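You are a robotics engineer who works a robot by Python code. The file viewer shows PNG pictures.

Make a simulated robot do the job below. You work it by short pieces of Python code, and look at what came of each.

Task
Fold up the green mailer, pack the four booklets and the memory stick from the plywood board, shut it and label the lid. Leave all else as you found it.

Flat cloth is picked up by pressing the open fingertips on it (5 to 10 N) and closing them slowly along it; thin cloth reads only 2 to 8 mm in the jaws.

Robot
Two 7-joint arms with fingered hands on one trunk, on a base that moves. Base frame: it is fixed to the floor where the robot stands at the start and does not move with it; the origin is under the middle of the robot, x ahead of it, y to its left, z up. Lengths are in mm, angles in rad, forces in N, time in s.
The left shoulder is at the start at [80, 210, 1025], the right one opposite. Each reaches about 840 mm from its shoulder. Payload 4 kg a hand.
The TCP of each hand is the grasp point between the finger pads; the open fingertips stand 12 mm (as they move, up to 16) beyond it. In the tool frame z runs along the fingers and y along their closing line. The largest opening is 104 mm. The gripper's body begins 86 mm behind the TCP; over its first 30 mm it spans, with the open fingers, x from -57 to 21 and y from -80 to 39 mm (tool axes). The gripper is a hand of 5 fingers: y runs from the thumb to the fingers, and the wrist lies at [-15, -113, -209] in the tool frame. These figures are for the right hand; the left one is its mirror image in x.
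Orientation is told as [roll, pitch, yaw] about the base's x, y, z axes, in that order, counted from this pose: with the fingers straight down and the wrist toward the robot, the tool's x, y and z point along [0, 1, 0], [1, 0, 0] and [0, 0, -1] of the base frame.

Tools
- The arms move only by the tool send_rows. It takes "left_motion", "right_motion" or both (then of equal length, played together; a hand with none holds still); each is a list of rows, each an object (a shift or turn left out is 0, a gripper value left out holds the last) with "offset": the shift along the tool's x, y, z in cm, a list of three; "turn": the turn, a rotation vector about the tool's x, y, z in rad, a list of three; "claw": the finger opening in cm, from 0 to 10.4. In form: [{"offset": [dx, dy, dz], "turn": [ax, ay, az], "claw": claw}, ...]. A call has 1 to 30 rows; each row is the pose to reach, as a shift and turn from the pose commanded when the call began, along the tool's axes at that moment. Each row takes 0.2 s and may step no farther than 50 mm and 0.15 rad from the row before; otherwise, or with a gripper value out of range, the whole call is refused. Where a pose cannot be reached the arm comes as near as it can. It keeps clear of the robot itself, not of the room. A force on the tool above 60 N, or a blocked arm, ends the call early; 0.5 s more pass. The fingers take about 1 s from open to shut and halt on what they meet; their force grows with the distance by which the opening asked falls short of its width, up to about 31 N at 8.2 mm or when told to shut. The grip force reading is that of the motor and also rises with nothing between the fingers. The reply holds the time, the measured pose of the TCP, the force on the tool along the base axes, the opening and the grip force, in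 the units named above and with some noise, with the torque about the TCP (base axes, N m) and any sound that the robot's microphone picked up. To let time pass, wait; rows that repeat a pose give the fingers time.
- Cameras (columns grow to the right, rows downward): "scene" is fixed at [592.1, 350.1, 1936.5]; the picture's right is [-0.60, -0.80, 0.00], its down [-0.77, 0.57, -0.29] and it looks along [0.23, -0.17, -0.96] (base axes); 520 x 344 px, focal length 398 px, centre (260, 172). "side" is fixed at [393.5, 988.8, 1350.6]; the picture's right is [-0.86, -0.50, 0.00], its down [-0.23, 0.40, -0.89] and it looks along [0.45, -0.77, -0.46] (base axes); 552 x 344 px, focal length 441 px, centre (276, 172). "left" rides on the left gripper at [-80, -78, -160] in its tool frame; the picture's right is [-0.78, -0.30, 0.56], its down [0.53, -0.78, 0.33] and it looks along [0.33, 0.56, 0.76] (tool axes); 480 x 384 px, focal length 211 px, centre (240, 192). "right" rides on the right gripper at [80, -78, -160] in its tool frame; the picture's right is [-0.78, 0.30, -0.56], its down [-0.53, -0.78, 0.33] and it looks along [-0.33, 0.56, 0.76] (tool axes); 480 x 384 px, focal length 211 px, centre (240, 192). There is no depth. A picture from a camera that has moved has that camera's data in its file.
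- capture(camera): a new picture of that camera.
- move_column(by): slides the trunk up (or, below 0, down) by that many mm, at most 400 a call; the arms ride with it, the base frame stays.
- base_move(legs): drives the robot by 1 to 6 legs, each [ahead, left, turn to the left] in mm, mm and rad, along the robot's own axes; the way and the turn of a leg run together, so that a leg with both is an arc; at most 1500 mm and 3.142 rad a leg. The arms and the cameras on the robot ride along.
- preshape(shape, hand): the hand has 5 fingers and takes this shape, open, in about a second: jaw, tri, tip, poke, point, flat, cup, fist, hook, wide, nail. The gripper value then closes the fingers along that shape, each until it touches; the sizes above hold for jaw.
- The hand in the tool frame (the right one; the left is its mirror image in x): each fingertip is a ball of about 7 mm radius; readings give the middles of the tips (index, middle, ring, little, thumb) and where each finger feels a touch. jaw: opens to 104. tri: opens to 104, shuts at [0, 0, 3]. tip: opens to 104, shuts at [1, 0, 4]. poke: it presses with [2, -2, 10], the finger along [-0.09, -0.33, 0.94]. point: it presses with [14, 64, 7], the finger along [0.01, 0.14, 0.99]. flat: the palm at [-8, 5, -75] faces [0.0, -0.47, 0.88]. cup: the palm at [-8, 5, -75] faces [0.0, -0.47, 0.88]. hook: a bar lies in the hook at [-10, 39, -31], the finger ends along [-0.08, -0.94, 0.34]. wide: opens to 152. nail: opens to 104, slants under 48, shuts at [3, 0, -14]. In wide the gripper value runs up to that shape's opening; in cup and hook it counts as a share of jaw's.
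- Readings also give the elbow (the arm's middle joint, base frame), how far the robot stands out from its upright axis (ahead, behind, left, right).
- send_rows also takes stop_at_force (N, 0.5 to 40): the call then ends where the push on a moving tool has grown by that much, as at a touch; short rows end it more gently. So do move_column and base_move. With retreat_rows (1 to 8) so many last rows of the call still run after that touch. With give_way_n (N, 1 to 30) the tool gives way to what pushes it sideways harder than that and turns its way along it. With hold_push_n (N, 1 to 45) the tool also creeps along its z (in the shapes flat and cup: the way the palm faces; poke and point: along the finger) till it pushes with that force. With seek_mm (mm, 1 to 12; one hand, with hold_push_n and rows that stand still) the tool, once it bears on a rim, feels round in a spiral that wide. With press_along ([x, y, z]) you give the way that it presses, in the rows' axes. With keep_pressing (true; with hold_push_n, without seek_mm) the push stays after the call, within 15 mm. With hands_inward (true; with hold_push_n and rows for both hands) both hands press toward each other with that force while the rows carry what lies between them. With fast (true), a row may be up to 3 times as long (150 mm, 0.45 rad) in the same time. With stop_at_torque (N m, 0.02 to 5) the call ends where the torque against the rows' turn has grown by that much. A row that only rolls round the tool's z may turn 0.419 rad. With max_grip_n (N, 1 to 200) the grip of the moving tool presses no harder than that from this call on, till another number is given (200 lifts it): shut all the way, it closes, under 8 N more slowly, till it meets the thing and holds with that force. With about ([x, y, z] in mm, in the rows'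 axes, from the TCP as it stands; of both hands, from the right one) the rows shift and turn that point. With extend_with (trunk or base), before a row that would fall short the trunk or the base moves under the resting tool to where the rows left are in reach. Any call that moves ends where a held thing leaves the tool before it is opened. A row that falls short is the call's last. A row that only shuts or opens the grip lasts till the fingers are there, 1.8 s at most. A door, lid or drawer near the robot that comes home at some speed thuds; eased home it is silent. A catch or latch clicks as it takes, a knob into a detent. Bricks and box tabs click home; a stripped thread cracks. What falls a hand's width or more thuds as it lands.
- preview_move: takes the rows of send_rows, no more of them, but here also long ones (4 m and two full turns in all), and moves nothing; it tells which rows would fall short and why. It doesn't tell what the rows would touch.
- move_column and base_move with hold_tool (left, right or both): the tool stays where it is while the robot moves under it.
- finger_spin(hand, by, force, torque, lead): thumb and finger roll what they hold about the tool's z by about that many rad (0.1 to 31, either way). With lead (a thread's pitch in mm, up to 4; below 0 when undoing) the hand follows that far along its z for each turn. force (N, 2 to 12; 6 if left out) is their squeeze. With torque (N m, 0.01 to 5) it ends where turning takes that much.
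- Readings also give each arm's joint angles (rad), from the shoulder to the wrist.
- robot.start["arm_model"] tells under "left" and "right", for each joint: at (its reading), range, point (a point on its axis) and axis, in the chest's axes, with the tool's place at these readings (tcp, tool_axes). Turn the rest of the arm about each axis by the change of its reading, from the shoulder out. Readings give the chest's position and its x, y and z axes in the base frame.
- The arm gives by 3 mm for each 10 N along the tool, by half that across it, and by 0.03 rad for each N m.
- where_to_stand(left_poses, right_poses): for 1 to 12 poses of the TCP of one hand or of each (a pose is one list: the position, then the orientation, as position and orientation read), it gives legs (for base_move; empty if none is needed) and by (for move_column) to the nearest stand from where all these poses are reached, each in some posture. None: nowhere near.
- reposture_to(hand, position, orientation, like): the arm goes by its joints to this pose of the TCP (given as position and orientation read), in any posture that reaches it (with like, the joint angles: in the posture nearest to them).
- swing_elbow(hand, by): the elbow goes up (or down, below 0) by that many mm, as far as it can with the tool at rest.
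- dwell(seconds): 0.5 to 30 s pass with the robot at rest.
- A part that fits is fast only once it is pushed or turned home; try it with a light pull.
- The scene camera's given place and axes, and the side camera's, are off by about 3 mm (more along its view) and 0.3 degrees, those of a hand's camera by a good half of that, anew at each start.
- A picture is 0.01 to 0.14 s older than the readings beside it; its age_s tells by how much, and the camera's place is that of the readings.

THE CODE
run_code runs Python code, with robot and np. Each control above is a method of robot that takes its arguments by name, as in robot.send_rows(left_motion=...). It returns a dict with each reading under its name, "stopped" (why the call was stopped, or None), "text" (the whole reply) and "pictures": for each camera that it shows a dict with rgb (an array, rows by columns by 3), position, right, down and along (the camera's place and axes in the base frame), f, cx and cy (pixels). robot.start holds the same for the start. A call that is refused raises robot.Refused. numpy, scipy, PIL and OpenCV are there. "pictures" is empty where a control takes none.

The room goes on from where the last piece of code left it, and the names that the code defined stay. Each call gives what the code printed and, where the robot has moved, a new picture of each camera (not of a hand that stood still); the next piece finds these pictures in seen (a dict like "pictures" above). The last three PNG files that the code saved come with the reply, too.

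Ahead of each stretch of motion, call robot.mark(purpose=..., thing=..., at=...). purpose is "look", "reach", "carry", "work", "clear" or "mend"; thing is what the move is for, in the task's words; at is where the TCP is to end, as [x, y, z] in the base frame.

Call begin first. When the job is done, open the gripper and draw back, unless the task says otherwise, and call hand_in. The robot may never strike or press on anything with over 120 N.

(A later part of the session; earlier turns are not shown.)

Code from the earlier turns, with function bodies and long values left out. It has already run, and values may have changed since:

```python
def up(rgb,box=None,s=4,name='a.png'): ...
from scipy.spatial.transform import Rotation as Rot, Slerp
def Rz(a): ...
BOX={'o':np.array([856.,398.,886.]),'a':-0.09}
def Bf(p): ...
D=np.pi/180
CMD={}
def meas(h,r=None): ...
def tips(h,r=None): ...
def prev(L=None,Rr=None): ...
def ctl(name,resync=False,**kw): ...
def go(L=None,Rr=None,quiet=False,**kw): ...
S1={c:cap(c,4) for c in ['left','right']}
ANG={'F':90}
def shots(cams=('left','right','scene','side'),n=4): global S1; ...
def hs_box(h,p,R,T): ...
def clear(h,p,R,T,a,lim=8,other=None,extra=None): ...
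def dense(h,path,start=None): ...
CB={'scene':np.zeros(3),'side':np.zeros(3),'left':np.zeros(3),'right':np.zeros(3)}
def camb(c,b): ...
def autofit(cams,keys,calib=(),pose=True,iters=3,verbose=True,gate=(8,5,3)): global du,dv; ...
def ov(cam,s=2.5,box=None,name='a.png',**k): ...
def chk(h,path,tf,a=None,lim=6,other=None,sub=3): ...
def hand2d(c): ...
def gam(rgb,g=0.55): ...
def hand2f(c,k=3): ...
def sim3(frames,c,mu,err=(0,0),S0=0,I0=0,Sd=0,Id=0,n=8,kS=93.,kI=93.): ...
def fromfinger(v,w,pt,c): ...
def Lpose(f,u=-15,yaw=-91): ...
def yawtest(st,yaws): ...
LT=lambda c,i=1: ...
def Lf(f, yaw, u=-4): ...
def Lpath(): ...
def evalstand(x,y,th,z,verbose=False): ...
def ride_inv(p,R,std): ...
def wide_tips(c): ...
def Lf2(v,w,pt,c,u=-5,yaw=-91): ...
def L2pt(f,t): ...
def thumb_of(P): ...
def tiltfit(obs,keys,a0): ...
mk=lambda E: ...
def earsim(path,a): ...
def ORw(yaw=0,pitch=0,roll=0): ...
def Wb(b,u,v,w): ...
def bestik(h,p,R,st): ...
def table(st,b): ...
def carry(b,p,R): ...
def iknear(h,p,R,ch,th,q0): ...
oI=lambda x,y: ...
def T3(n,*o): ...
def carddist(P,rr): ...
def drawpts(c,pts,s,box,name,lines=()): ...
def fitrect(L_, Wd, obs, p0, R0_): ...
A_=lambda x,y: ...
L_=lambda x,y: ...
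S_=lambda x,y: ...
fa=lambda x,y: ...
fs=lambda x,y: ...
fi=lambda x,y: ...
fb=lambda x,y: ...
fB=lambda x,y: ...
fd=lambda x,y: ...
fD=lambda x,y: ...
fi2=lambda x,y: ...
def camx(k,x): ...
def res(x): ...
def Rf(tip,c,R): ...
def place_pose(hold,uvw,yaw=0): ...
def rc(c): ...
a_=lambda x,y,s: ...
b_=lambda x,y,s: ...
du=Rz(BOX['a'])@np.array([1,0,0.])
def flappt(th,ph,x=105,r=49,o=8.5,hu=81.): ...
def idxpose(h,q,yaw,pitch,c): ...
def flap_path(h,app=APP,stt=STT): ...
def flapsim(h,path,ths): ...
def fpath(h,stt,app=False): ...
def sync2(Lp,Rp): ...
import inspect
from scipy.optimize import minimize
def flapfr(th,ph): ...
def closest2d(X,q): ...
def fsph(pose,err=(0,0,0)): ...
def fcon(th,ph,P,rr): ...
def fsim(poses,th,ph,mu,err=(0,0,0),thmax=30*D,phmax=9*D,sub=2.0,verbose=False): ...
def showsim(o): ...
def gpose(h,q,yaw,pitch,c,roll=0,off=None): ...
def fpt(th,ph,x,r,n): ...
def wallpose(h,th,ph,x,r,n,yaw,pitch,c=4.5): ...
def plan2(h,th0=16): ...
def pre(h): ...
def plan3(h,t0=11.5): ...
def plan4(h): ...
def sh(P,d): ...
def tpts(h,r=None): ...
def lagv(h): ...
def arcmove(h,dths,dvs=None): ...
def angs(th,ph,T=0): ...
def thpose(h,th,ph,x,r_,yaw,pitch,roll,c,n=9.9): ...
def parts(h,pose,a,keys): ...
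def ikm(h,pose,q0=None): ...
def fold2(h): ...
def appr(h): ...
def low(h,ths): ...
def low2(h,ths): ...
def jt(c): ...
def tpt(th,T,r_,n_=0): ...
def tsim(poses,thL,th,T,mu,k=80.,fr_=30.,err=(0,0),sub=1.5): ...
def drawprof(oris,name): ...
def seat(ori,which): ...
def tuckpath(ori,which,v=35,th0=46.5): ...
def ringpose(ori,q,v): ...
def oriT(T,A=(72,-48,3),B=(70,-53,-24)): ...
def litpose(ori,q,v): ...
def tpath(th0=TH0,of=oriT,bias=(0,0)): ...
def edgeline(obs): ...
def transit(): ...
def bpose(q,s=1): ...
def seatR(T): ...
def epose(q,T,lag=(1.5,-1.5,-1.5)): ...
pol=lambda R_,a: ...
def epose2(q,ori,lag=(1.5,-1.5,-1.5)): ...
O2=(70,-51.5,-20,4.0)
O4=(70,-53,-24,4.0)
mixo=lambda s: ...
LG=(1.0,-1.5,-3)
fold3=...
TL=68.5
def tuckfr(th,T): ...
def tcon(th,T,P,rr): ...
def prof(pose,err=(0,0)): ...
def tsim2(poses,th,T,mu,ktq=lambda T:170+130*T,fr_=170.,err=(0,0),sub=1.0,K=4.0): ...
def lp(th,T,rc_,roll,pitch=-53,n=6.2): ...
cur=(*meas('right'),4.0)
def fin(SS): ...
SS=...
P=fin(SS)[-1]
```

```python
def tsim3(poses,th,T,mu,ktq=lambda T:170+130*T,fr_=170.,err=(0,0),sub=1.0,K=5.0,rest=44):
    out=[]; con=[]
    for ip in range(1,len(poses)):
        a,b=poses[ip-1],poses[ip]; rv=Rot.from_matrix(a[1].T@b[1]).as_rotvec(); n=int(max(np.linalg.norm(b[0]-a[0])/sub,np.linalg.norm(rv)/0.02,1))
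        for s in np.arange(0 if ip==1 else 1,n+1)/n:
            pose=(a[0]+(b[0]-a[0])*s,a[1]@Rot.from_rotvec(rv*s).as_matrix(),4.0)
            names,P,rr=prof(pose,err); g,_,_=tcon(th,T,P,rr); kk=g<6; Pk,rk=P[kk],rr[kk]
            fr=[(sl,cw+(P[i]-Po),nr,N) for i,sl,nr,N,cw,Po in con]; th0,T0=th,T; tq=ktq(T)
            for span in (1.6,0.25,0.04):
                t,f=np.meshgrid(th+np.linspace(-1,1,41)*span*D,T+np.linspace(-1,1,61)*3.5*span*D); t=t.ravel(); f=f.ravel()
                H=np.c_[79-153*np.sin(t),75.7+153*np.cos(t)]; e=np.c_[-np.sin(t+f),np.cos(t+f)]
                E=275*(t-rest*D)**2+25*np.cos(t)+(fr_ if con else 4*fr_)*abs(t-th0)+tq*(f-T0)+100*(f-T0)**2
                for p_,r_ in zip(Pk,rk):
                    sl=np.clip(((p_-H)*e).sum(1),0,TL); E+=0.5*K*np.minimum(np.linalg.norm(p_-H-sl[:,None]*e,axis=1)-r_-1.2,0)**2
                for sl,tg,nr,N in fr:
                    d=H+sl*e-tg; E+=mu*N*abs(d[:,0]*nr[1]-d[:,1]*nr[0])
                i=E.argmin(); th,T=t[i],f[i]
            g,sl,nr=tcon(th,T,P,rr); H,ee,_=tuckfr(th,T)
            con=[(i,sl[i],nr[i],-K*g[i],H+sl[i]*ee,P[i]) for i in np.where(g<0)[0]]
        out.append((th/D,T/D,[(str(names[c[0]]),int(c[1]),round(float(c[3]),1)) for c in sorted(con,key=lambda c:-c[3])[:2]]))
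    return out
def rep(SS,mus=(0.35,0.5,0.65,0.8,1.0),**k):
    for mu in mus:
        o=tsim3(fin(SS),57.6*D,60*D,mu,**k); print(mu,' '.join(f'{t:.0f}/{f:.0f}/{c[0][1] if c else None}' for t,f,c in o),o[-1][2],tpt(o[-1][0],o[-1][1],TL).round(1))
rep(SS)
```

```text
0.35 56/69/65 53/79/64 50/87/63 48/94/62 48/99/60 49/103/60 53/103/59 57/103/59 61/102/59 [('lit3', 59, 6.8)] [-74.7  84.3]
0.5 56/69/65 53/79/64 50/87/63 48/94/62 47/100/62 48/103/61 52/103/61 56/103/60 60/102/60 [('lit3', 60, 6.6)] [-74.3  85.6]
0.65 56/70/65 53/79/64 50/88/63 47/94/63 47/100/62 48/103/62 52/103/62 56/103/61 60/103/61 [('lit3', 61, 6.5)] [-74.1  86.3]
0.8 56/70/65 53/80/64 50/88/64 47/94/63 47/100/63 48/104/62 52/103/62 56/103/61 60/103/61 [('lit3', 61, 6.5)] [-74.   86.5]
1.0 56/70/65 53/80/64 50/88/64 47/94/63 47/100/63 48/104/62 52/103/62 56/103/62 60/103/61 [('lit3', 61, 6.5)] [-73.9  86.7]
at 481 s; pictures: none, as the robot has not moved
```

```python
SS=[(57,65,65,-16,-52),(57,70,63.5,-7,-51),(57,73,60,1,-50),(57,75,53,4,-49),(57,78,46,4,-49),(56,86,44,1,-49),(55,95,43,-3,-49),(56,101,43,-6,-49),(60,101,43,-6,-49),(64,100.5,43,-6,-49),(68,100,43,-6,-49)]
rep(SS,(0.3,0.4,0.5,0.65,0.8,1.0))
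P=fin(SS)[-1]; print([Bf(P[0]+P[1]@t).round(1) for t in jt(4)]); print(clear('right',P[0],P[1],jt(4),angs(68,88,100),8))
```

```text
0.3 58/64/63 58/68/60 64/58/58 76/14/50 82/-10/62 84/-15/55 86/-24/49 88/-27/44 90/-24/44 93/-21/45 95/-17/45 [('idx3', 45, 4.6), ('th1', 68, 1.8)] [-140.4   75.8]
0.4 58/64/63 58/68/60 60/67/51 73/27/37 83/-11/62 84/-16/55 86/-24/49 88/-27/44 90/-24/44 93/-21/45 95/-17/45 [('idx3', 45, 5.1), ('th1', 68, 2.0)] [-140.4   75.9]
0.5 58/64/63 58/69/62 58/72/58 58/74/51 58/76/44 57/84/41 56/93/40 57/99/40 61/99/39 65/99/39 69/98/39 [('lit3', 39, 10.0)] [-79.1  62.6]
0.65 57/64/63 57/69/62 57/72/58 57/74/51 56/78/47 55/87/46 54/95/46 55/100/45 59/100/45 63/100/44 67/99/44 [('lit3', 44, 8.9)] [-78.1  67.7]
0.8 57/64/64 57/69/62 57/72/58 55/78/57 53/84/57 51/91/56 50/98/56 51/102/55 56/102/55 60/102/54 64/101/54 [('lit3', 54, 7.4)] [-76.   77.1]
1.0 57/65/64 57/70/63 56/75/63 53/81/62 51/86/62 49/93/61 48/99/61 49/103/60 54/103/60 58/103/59 62/102/59 [('lit3', 59, 6.7)] [-74.7  82.1]
[array([-117. ,   -6.4,   77.3]), array([-101.4,  -13.1,   78.4]), array([-87.9, -22. ,  82.7]), array([-77.9, -35. ,  92.2]), array([-124.1,  -43.1,   37.4])]
{'lit3/T': -2, 'ring3/F': 0, 'lit2/T': 4, 'ring3/T': 6, 'mid3/F': 8}
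at 481 s; pictures: none, as the robot has not moved
```

```python
SS=[(57,69,65,-22,-52.5),(56.5,76,64,-16,-52),(56.5,78,62,-9,-51),(56.5,78.5,58,-4,-50),(56.5,79,52,-3,-50),(56.5,81,46,-3,-50),(56,88,44,-3,-50),(55,96,43,-4,-50),(56,101,43,-5,-50),(60,101,43,-5,-50),(64,100.5,43,-5,-50),(67,100,43,-5,-50)]
rep(SS,(0.3,0.35,0.42,0.5,0.6,0.7,0.8))
for P in fin(SS)[1:]: print(Bf(P[0]+P[1]@jt(4)[3]).round(1),end=' ')
P=fin(SS)[-1]; print(clear('right',P[0],P[1],jt(4),angs(67,88,100),8))
print(Bf(CMD['right'][0])-Bf(meas('right')[0]),tips('right')[3]-(cur[0]+cur[1]@jt(4)[3]))
```

```text
0.3 57/68/64 57/75/62 57/77/59 59/74/51 69/49/38 78/10/54 84/-16/52 86/-23/47 88/-28/45 90/-25/45 93/-22/46 95/-19/46 [('idx3', 46, 4.8), ('th1', 68, 1.5)] [-139.7   80.3]
0.35 57/68/64 57/75/62 57/77/60 57/77/56 57/78/50 57/79/44 57/86/41 56/94/39 58/99/38 62/99/38 66/98/38 69/98/38 [('lit3', 38, 10.3)] [-79.6  64.1]
0.42 57/69/64 57/75/62 57/77/60 57/77/56 57/78/50 57/79/44 57/86/41 56/94/41 57/99/40 61/99/40 65/99/39 68/98/39 [('lit3', 39, 9.9)] [-79.3  65.7]
0.5 57/69/64 57/75/62 57/77/60 57/78/56 57/78/50 57/80/44 56/87/43 55/95/42 56/100/42 60/100/41 65/99/41 68/99/41 [('lit3', 41, 9.5)] [-78.9  67.4]
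0.6 57/69/64 57/75/62 57/77/60 57/78/56 57/78/50 55/82/48 54/89/48 53/96/47 55/101/46 59/101/46 63/100/46 66/100/45 [('lit3', 45, 8.6)] [-77.9  71.8]
0.7 57/69/64 57/75/62 57/77/60 56/79/59 54/83/59 52/87/58 51/93/58 50/99/57 51/103/57 55/102/56 59/102/56 62/102/56 [('lit3', 56, 7.1)] [-75.5  81.6]
0.8 57/69/65 57/76/63 56/79/63 55/81/63 52/85/62 50/89/62 49/94/62 48/100/61 49/103/61 53/103/60 57/103/60 61/102/60 [('lit3', 60, 6.6)] [-74.4  85.4]
[-105.5  -36.6  125.8] [-100.   -36.3  121.5] [-97.2 -35.6 121.1] [-94.  -35.  123.5] [-89.5 -34.9 127.4] [-84.2 -34.9 130.4] [-78.7 -34.9 129.3] [-72.6 -35.  128.9] [-70.4 -35.1 124.1] [-73.4 -35.1 113.6] [-76.  -35.1 103. ] [-77.6 -35.1  95. ] {'lit3/T': -2, 'ring3/F': 3, 'lit2/T': 4, 'ring3/T': 6}
[ 3.4 -0.  -2. ] [-0.2 -0.8  1.2]
at 481 s; pictures: none, as the robot has not moved
```

```python
def cmdp(s,Fh): return sh([lp(*s)],(0.55*Fh+0.35*(Fh-6),0,-2.4))[0]
stA=[cmdp(s,F_) for s,F_ in zip(SS[:6],(5.7,5.5,5.5,5.8,6.5,7.5))]
Rp=dense('right',stA); print(len(Rp)); _=prev(None,Rp)
r=go(None,Rp,stop_at_force=12)
r=ctl('dwell',False,seconds=0.5)
print(tpts('right'),[Bf(t) for t in tips('right')[[2,3]]],tpts('left'))
shots(n=4); S1['rightC']=rc(S1['right'])
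ANG.update(lid=56.5,T=80)
ov('left',2.2,None,'a.png',only=['lid','B'])
ov('rightC',3,(100,130,380,384),'b.png',only=['lid','T','F'])
```

```text
6
every row is in reach
right fingertips at the last pose, as now bent (base frame): [[639.0, 343.0, 998.0], [654.0, 336.0, 999.0], [668.0, 325.0, 1002.0], [678.0, 312.0, 1012.0], [630.0, 308.0, 957.0]]
t 483.0 stopped: None
  right box [-124.8  -27.1   98.3] ypr [ 70.3 -50.2  -3.1] F [-3.2  0.2  1.2] w 39.9 g 0.0 lag [ 3.1 -1.3 -1.4]
  > left_touch: [[-9.8, 16.9, 11.0], -, -, -, -]
  > right_touch: [-, -, [-31.0, 26.0, 7.8], [-45.4, 29.9, -5.9], -]
  > right joints allow a turn about the tool's z of: [1.92, -1.396]
t 483.5 stopped: None
  left box [89.9 22.7 59.7] ypr [-83.6 -13.9 -21. ] F [ 3.8  0.4 -2.1] w 21.8 g 0.0 lag [-2.3 -0.9  1.5]
  right box [-125.   -27.4   98.5] ypr [ 70.5 -50.2  -3. ] F [-3.9 -1.5  1.9] w 40.0 g 0.0 lag [ 3.3 -1.1 -1.6]
  > left_mean force: [4.47, 1.19, 0.0]
  > left_touch: [[-10.7, 16.7, 11.0], -, -, -, -]
  > right_mean force: [-4.73, -0.05, 1.33]
  > right_touch: [-, -, [-31.5, 25.8, 8.8], [-45.6, 32.5, -5.1], -]
[None, None, array([-87.5, -17.3, 113.7]), array([-77.3, -28.3, 128.2]), None] [array([-93.2, -21.1, 120.1]), array([-82.9, -33.1, 131.9])] [array([78.1,  3.5, 57.4]), None, None, None, None]
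at 484 s; pictures: scene, right, side, a.png, b.png
```

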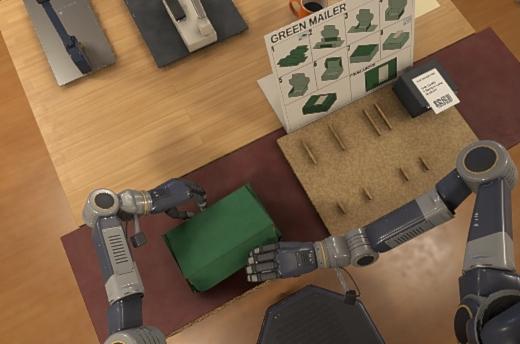

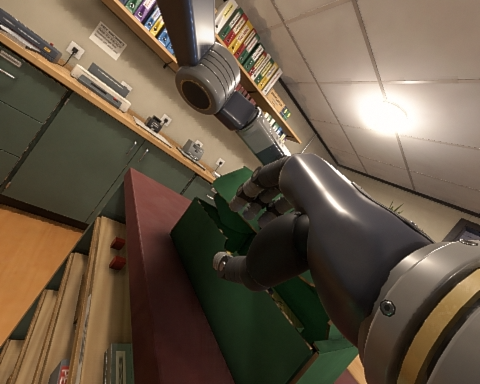

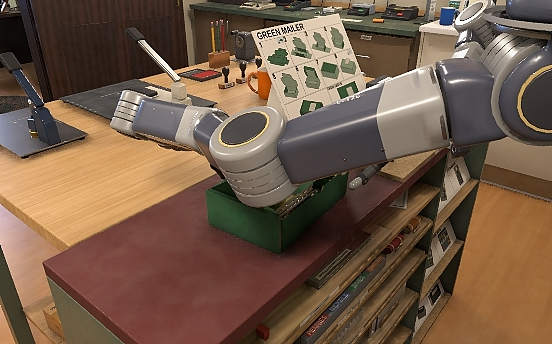

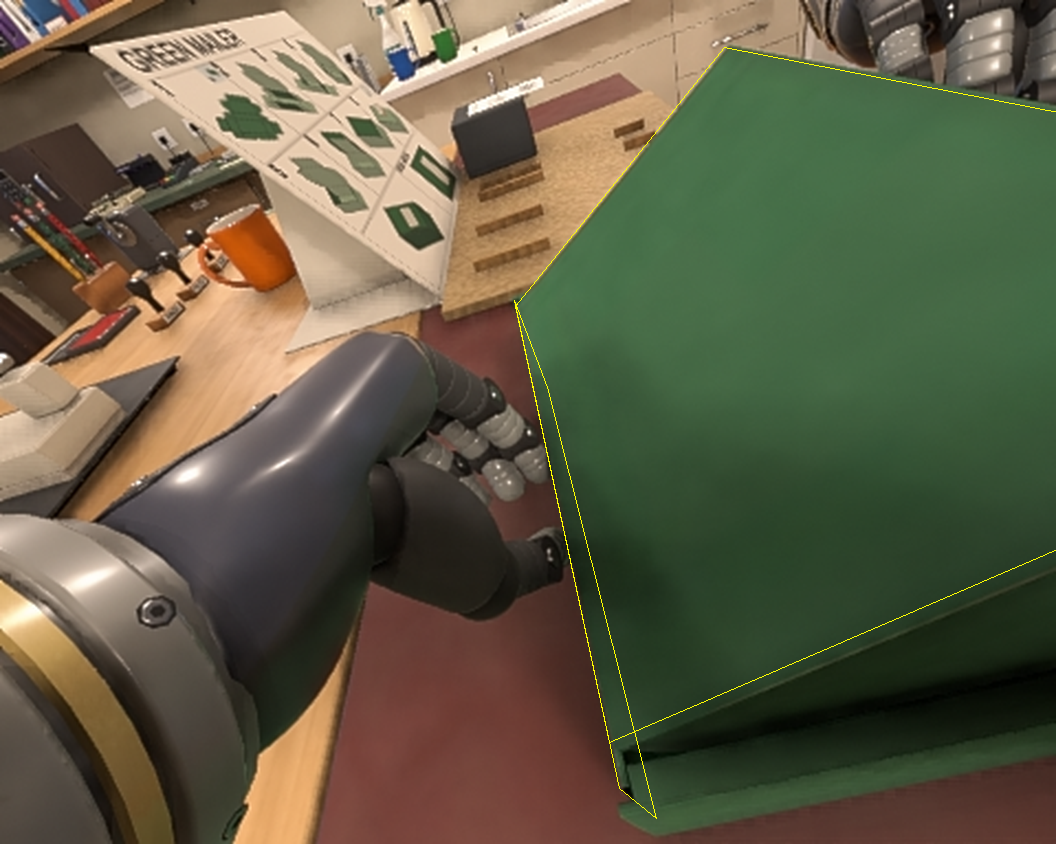

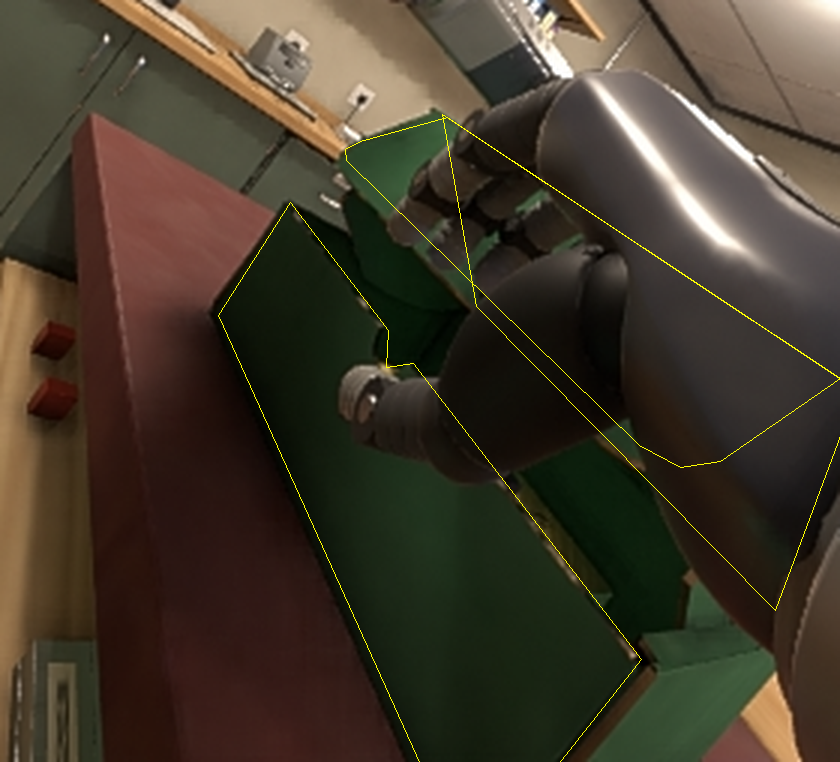

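```python
BOX['o']=BOX['o']-1.7*du
def cmd2(th,T,rc_,roll): return sh([lp(th,T,rc_,roll,-50,7.9)],(3.2,0,-2.6))[0]
print(Bf(cmd2(56.5,85,42,-3)[0]),Bf(CMD['right'][0]))
stB=[cmd2(57,92,42,-2),cmd2(58,99,42,-1),cmd2(60,101,42,0),cmd2(61.5,101,42,0.5)]
r=go(None,dense('right',stB),stop_at_force=12)
r=ctl('dwell',False,seconds=0.5)
print(tpts('right'),[Bf(t) for t in tips('right')[[2,3]]],tpts('left'))
shots(n=5); S1['rightC']=rc(S1['right'])
ANG.update(lid=61.5,T=101)
ov('left',2.2,None,'a.png',only=['lid','B'])
ov('rightC',3,(100,130,380,384),'b.png',only=['lid','T','F'])
up(gam(S1['scene']['rgb'],0.6),(170,215,300,305),8,'c.png')
```

```text
[-119.8  -28.5   98.5] [-120.   -28.5   96.9]
t 484.9 stopped: None
  right box [-118.6  -29.3   82.9] ypr [ 70.5 -50.4   0.2] F [-5.   1.2  2.2] w 40.0 g 0.0 lag [ 2.7 -0.3 -3.9]
  > left_touch: [[-10.5, 17.3, 12.8], -, -, -, -]
  > right_touch: [-, -, -, [-46.3, 31.2, -4.7], -]
  > right joints allow a turn about the tool's z of: [1.745, -1.745]
t 485.4 stopped: None
  left box [92.  22.9 59.8] ypr [-83.5 -13.9 -21. ] F [5.3 1.4 0.1] w 21.0 g 0.1 lag [-2.7 -1.2  1.4]
  right box [-118.5  -29.3   82.4] ypr [ 70.5 -50.3   0.2] F [-4.1 -0.2  1.3] w 40.0 g 0.1 lag [ 2.6 -0.4 -3.4]
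  > left_mean force: [5.07, 0.67, 0.47]
  > left_touch: [[-9.8, 17.9, 12.1], -, -, -, -]
  > right_mean force: [-4.33, 1.05, 2.74]
  > right_touch: [-, -, -, [-45.5, 30.7, -4.1], -]
[None, None, None, array([-70.1, -28.8, 108.5]), None] [array([-86.9, -21.5, 103.6]), array([-76.1, -34.4, 112.8])] [array([80.8,  2.3, 56.5]), None, None, None, None]
at 485 s; pictures: scene, right, side, a.png, b.png, c.png
```

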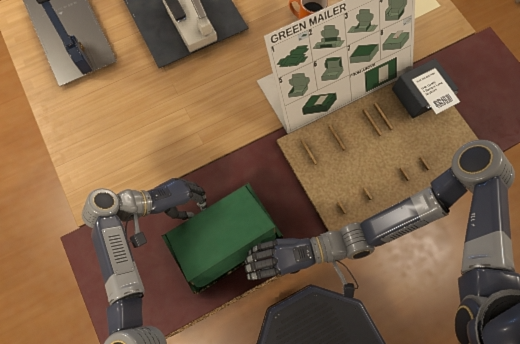

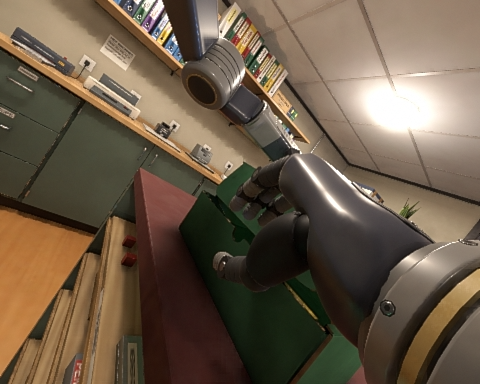

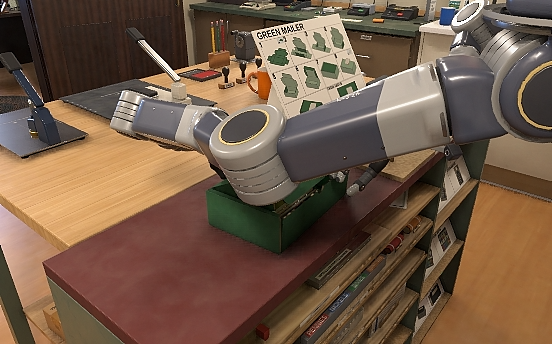

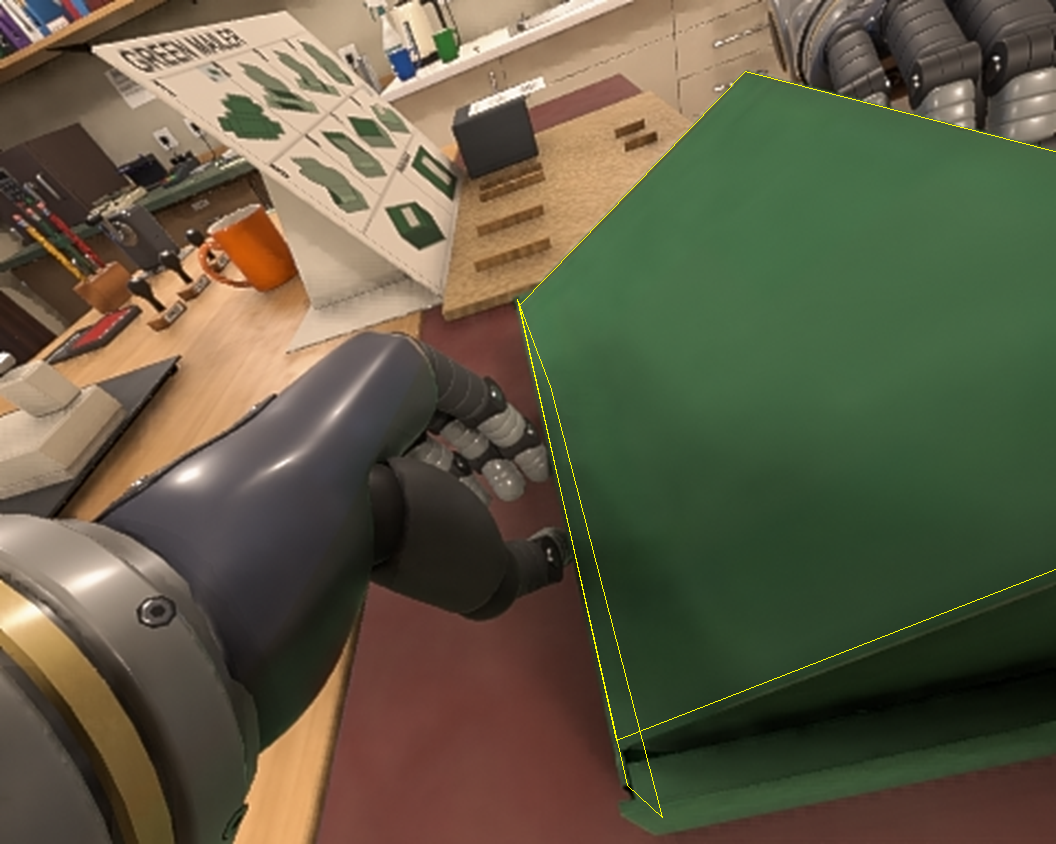

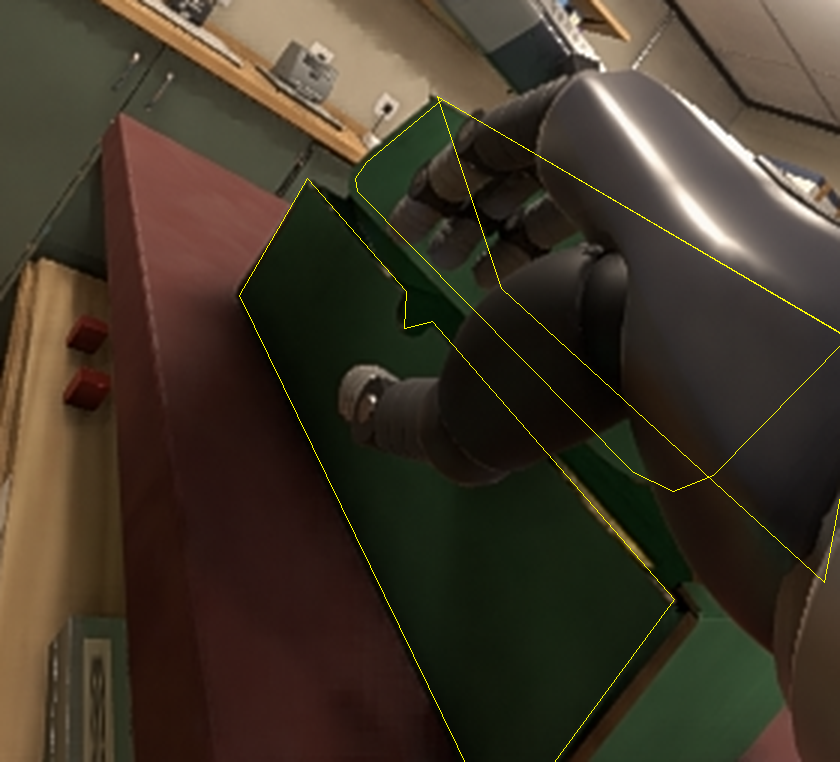

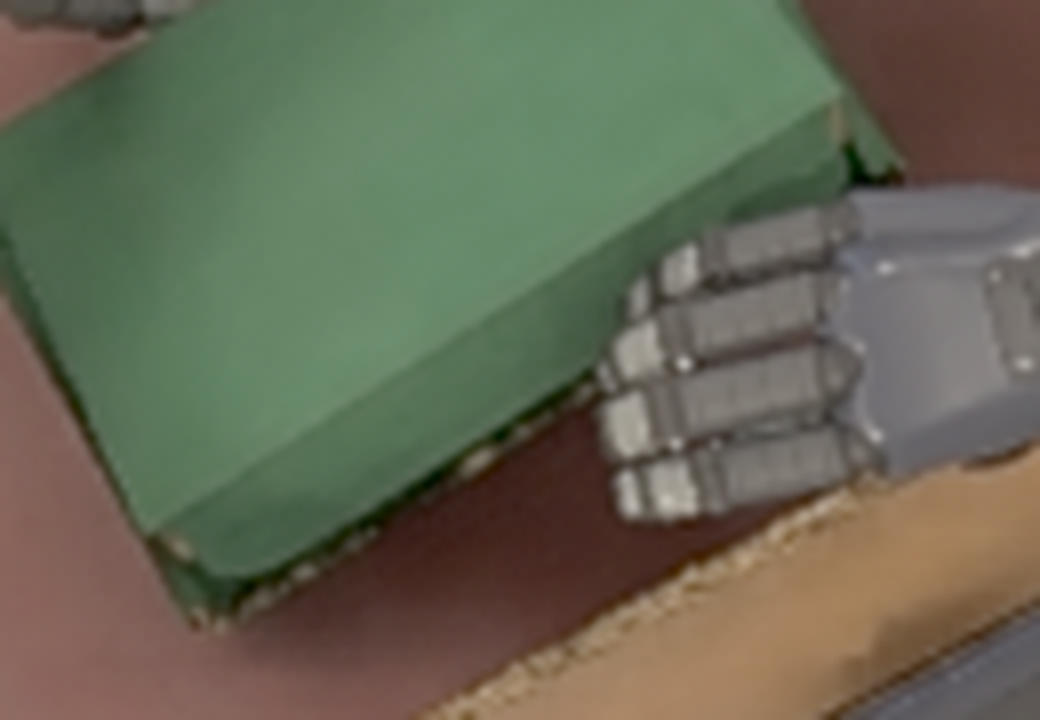

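```python
stC=[cmd2(64,101,42,1),cmd2(66.5,100.5,42,1.5),cmd2(69,98.5,42,2),cmd2(70.5,96.5,42,2)]
P=stC[-1]; print([Bf(P[0]+P[1]@t).round(1) for t in jt(4)])
r=go(None,dense('right',stC),stop_at_force=9)
r=ctl('dwell',False,seconds=0.5)
print(tpts('right'),[Bf(t) for t in tips('right')[[2,3]]],tpts('left'))
shots(n=5); S1['rightC']=rc(S1['right'])
ANG.update(lid=70.5,T=96)
ov('left',2.2,None,'a.png',only=['lid','B'])
up(gam(S1['right']['rgb'],0.55),(150,140,400,384),4,'b.png')
up(gam(S1['scene']['rgb'],0.6),(170,215,300,305),8,'c.png')
```

```text
[array([-122.1,   -9.4,   74.6]), array([-105.9,  -14.4,   74.2]), array([-91.3, -22. ,  76.9]), array([-79.2, -34.3,  85. ]), array([-128.6,  -44.9,   33.5])]
t 486.8 stopped: None
  right box [-125.4  -30.9   58.8] ypr [ 70.3 -50.1   1.7] F [-2.9  0.4  2.6] w 40.0 g 0.0 lag [ 2.2  0.8 -2.5]
  > left_touch: [[-11.0, 18.3, 11.7], -, -, -, -]
  > right_touch: [-, -, -, [-46.1, 32.0, -7.2], -]
  > right joints allow a turn about the tool's z of: [3.491, -2.094]
t 487.3 stopped: None
  left box [91.9 22.7 59.8] ypr [-83.5 -13.9 -21. ] F [ 4.9  1.1 -0.4] w 21.0 g 0.0 lag [-2.6 -1.   1.4]
  right box [-125.5  -30.9   58.6] ypr [ 70.4 -50.    1.7] F [-2.7  0.6  2.5] w 40.0 g 0.1 lag [ 2.3  0.8 -2.3]
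  > left_mean force: [4.52, 0.82, 0.67]
  > left_touch: [[-10.4, 17.7, 12.2], -, -, -, -]
  > right_mean force: [-2.57, 0.91, 2.48]
  > right_touch: [-, -, -, [-46.8, 31.1, -7.6], -]
[None, None, None, array([-76.1, -32.3,  86.4]), None] [array([-93.7, -22.6,  79.2]), array([-82.6, -35.4,  87.4])] [array([80.1,  2.2, 56.6]), None, None, None, None]
at 487 s; pictures: scene, right, side, a.png, b.png, c.png
```

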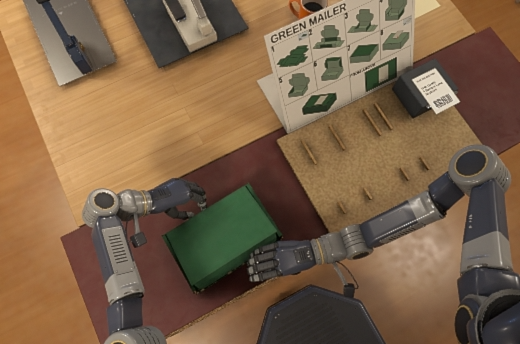

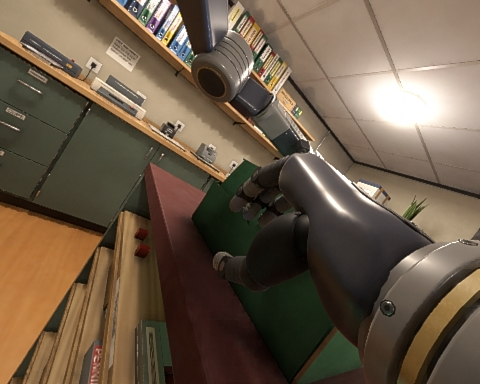

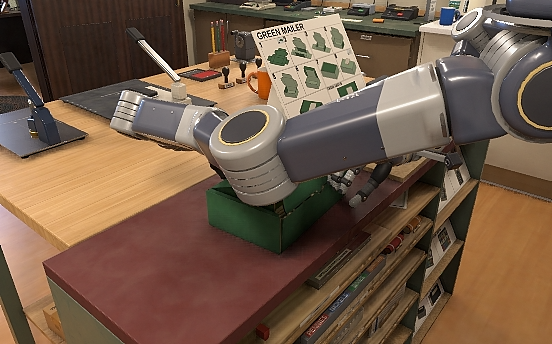

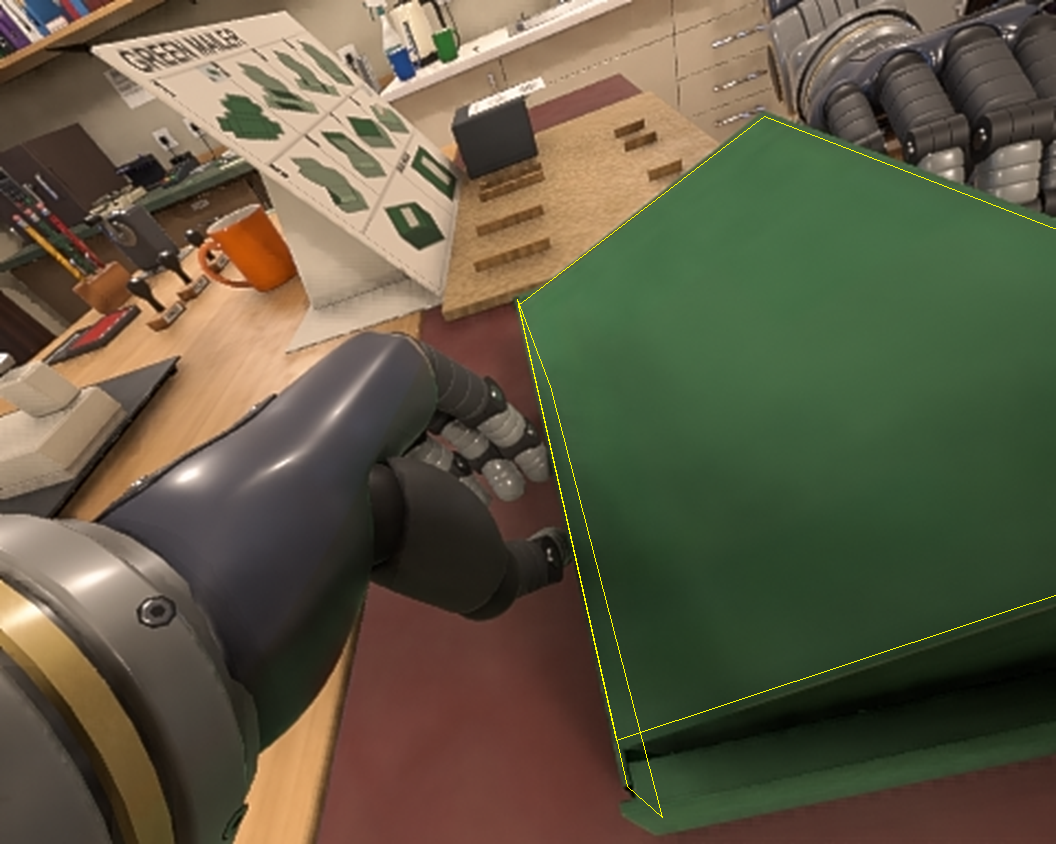

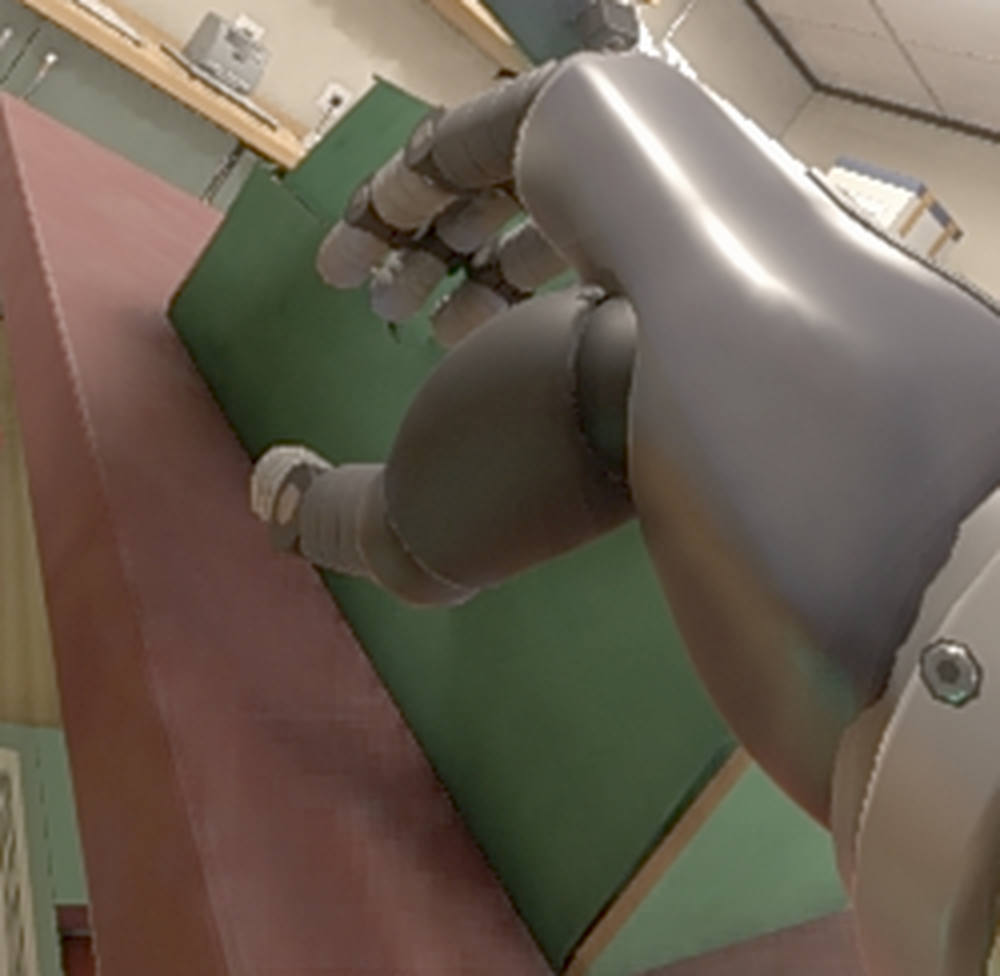

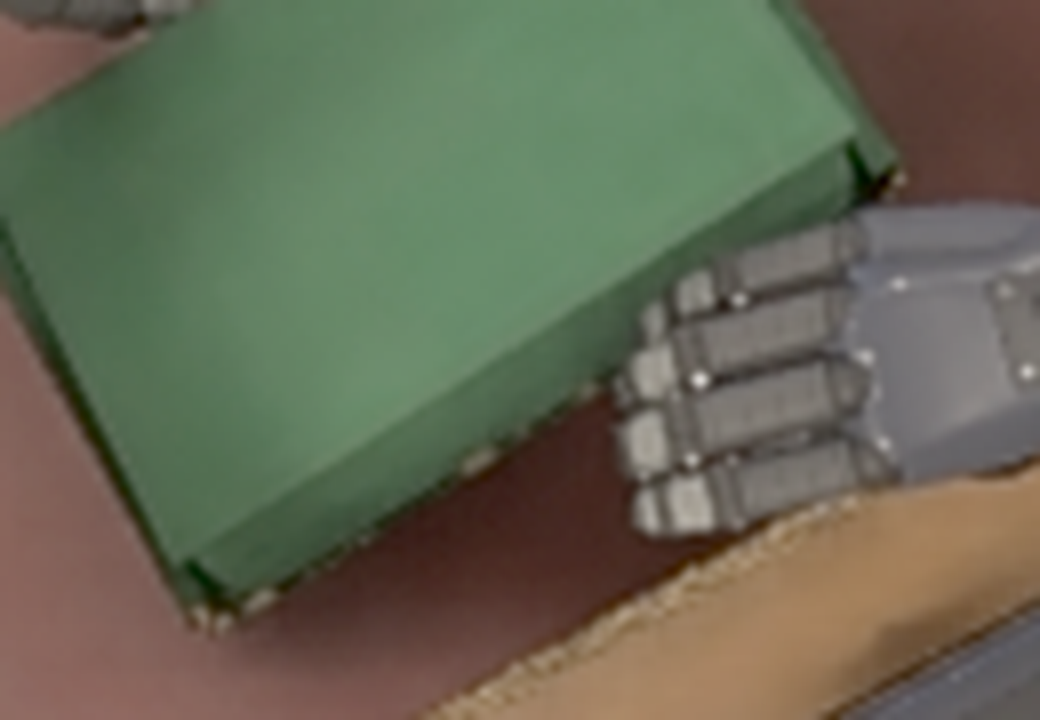

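```python
def lidq(th,x=122,n=8.2):
    t=th*D; return (79-x*np.sin(t)+n*np.cos(t),75.7+x*np.cos(t)+n*np.sin(t))
def lpress(th,v=12,ori=(80,-5,6),n=8.2,x=122):
    q=lidq(th,x,n); return gpose('left',(q[0],v,q[1]),ori[0],ori[1],2.0,ori[2])
Lp=[gpose('left',(96,8,88),83,-13,2,19),gpose('left',(72,10,120),82,-11,2,16),gpose('left',(28,12,140),81,-8,2,12),gpose('left',(-14,12,143),80,-6,2,8),lpress(67),lpress(71),lpress(75)]
ANG.update(lid=69.8,T=95)
print(chk('left',Lp[:5],jt,ANG,10))
for th in (75,90): 
    P=lpress(th,ori=(80,-5,6) if th<80 else (80,-3,0)); print(clear('left',P[0],P[1],jt(2),angs(th,88,90),9,other=('right',*CMD['right'],jt(4))))
Ld=dense('left',Lp); print(len(Ld)); _=prev(Ld,None)
```

```text
{'idx3/B': (1, 0), 'th3/B': (2, 0), 'th2/B': (2, 0), 'idx3/lid': (2, 0), 'th3/lid': (2, 0), 'th2/lid': (2, 0), 'mid3/lid': (10, 4)}
{'th3/lid': -4, 'idx3/lid': 0, 'mid3/lid': 2, 'ring3/lid': 9}
{'th3/lid': -2, 'idx3/lid': 0, 'mid3/lid': 0, 'ring3/lid': 4}
8
every row is in reach
left fingertips at the last pose, as now bent (base frame): [[724.0, 356.0, 994.0], [741.0, 358.0, 993.0], [759.0, 358.0, 994.0], [775.0, 359.0, 1005.0], [728.0, 391.0, 991.0]]
at 487 s; pictures: scene, side
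```

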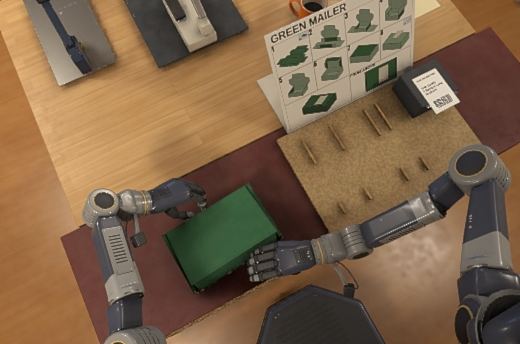

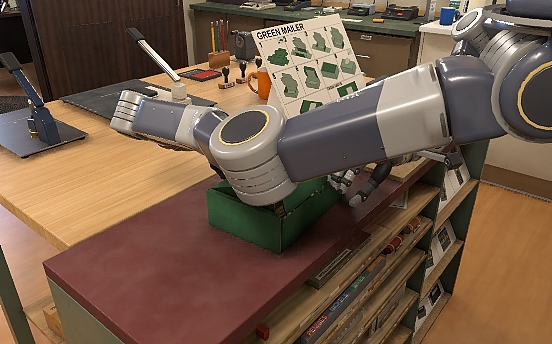

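```python
robot.mark(purpose='work',thing='lid of the green mailer',at=lpress(90,ori=(80,-3,0))[0].round().tolist())
r=go(Ld,None)
print(tpts('left'),tpts('right'),r['right_wrist_force'])
shots(('scene','left','right'),n=3); S1['rightC']=rc(S1['right'])
ANG.update(lid=77,T=91)
ov('scene',6,(140,175,310,315),'a.png',only=['lid','F','B'])
```

```text
t 489.5 stopped: None
  left box [-32.2  30.3 114.7] ypr [-80.   -5.2  -5.9] F [ 0.8 -0.2  3.1] w 18.6 g 0.1 lag [-1.2 -0.4  2.2]
  > left_touch: [-, -, -, -, [-2.3, -21.6, 11.5]]
  > right_touch: [-, -, -, [-51.3, 29.5, -11.0], -]
  > left joints allow a turn about the tool's z of: [2.443, -3.316]
[None, None, None, None, array([-39.2,  49.9, 101.6])] [None, None, None, array([-71.9, -36.7,  86.1]), None] [-0.7, 0.0, -0.2]
at 489 s; pictures: scene, left, side, a.png
```

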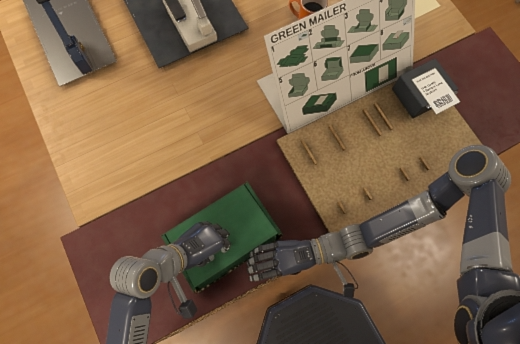

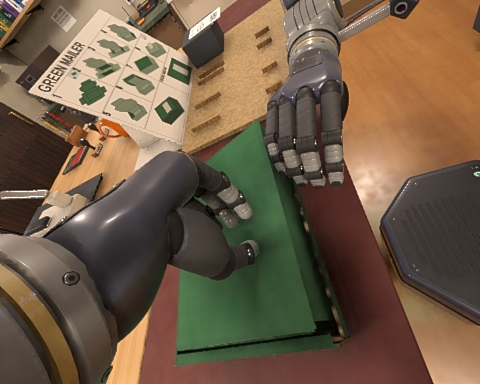

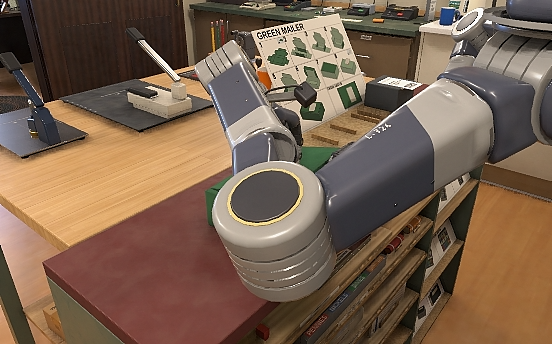

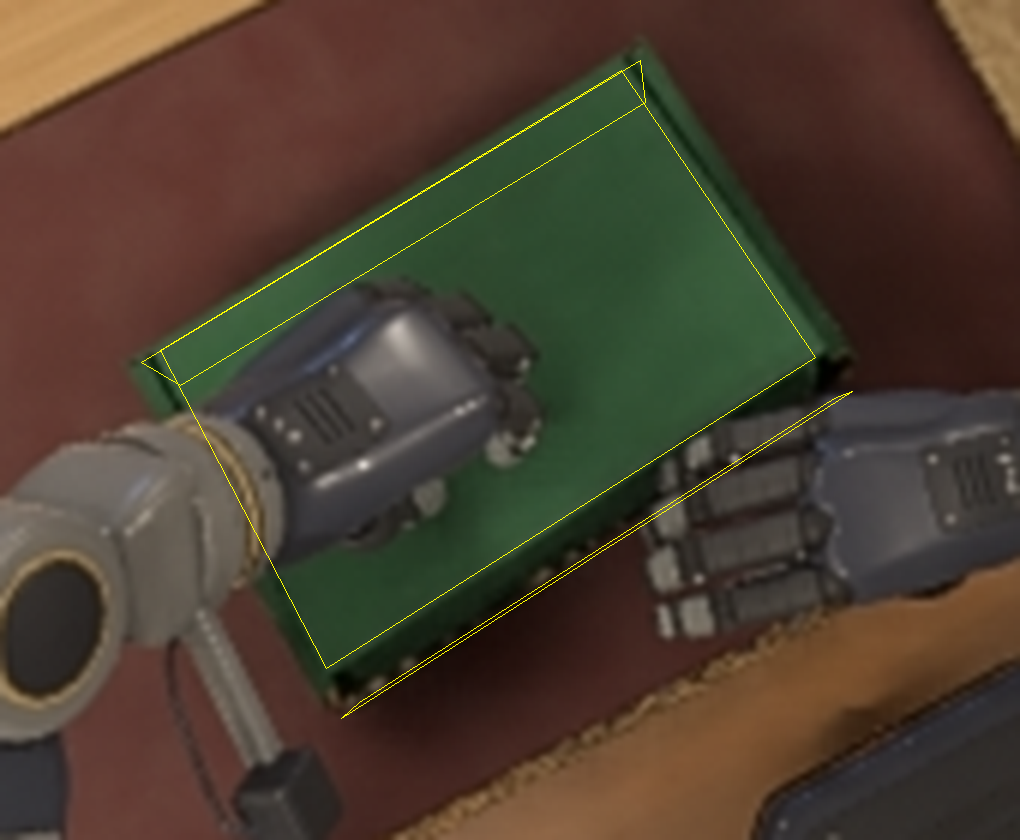

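```python
BOX['o']=BOX['o']+6.5*du
ANG.update(lid=78,T=90,B=90)
autofit(['scene','left'],['lid'],(),pose=True,gate=(4,3,2))
shots(('scene','side','left'),n=6)
up(S1['scene']['rgb'],(385,50,475,125),11,'a.png')
up(gam(S1['side']['rgb'],0.7),(350,60,440,125),11,'b.png')
up(gam(S1['left']['rgb'],0.7),(170,0,245,70),12,'c.png')
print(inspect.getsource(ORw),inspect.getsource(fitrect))
```

```text
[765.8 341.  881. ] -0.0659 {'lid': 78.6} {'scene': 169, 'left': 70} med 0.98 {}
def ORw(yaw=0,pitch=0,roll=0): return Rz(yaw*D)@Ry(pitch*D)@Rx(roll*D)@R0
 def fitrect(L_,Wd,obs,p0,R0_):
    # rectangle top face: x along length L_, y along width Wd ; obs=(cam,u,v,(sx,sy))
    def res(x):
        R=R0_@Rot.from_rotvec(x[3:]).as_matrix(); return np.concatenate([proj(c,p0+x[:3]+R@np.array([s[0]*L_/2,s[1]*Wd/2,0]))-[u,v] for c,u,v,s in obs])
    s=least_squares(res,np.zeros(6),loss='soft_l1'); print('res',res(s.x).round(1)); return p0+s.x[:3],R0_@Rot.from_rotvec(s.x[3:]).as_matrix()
at 489 s; pictures: a.png, b.png, c.png
```

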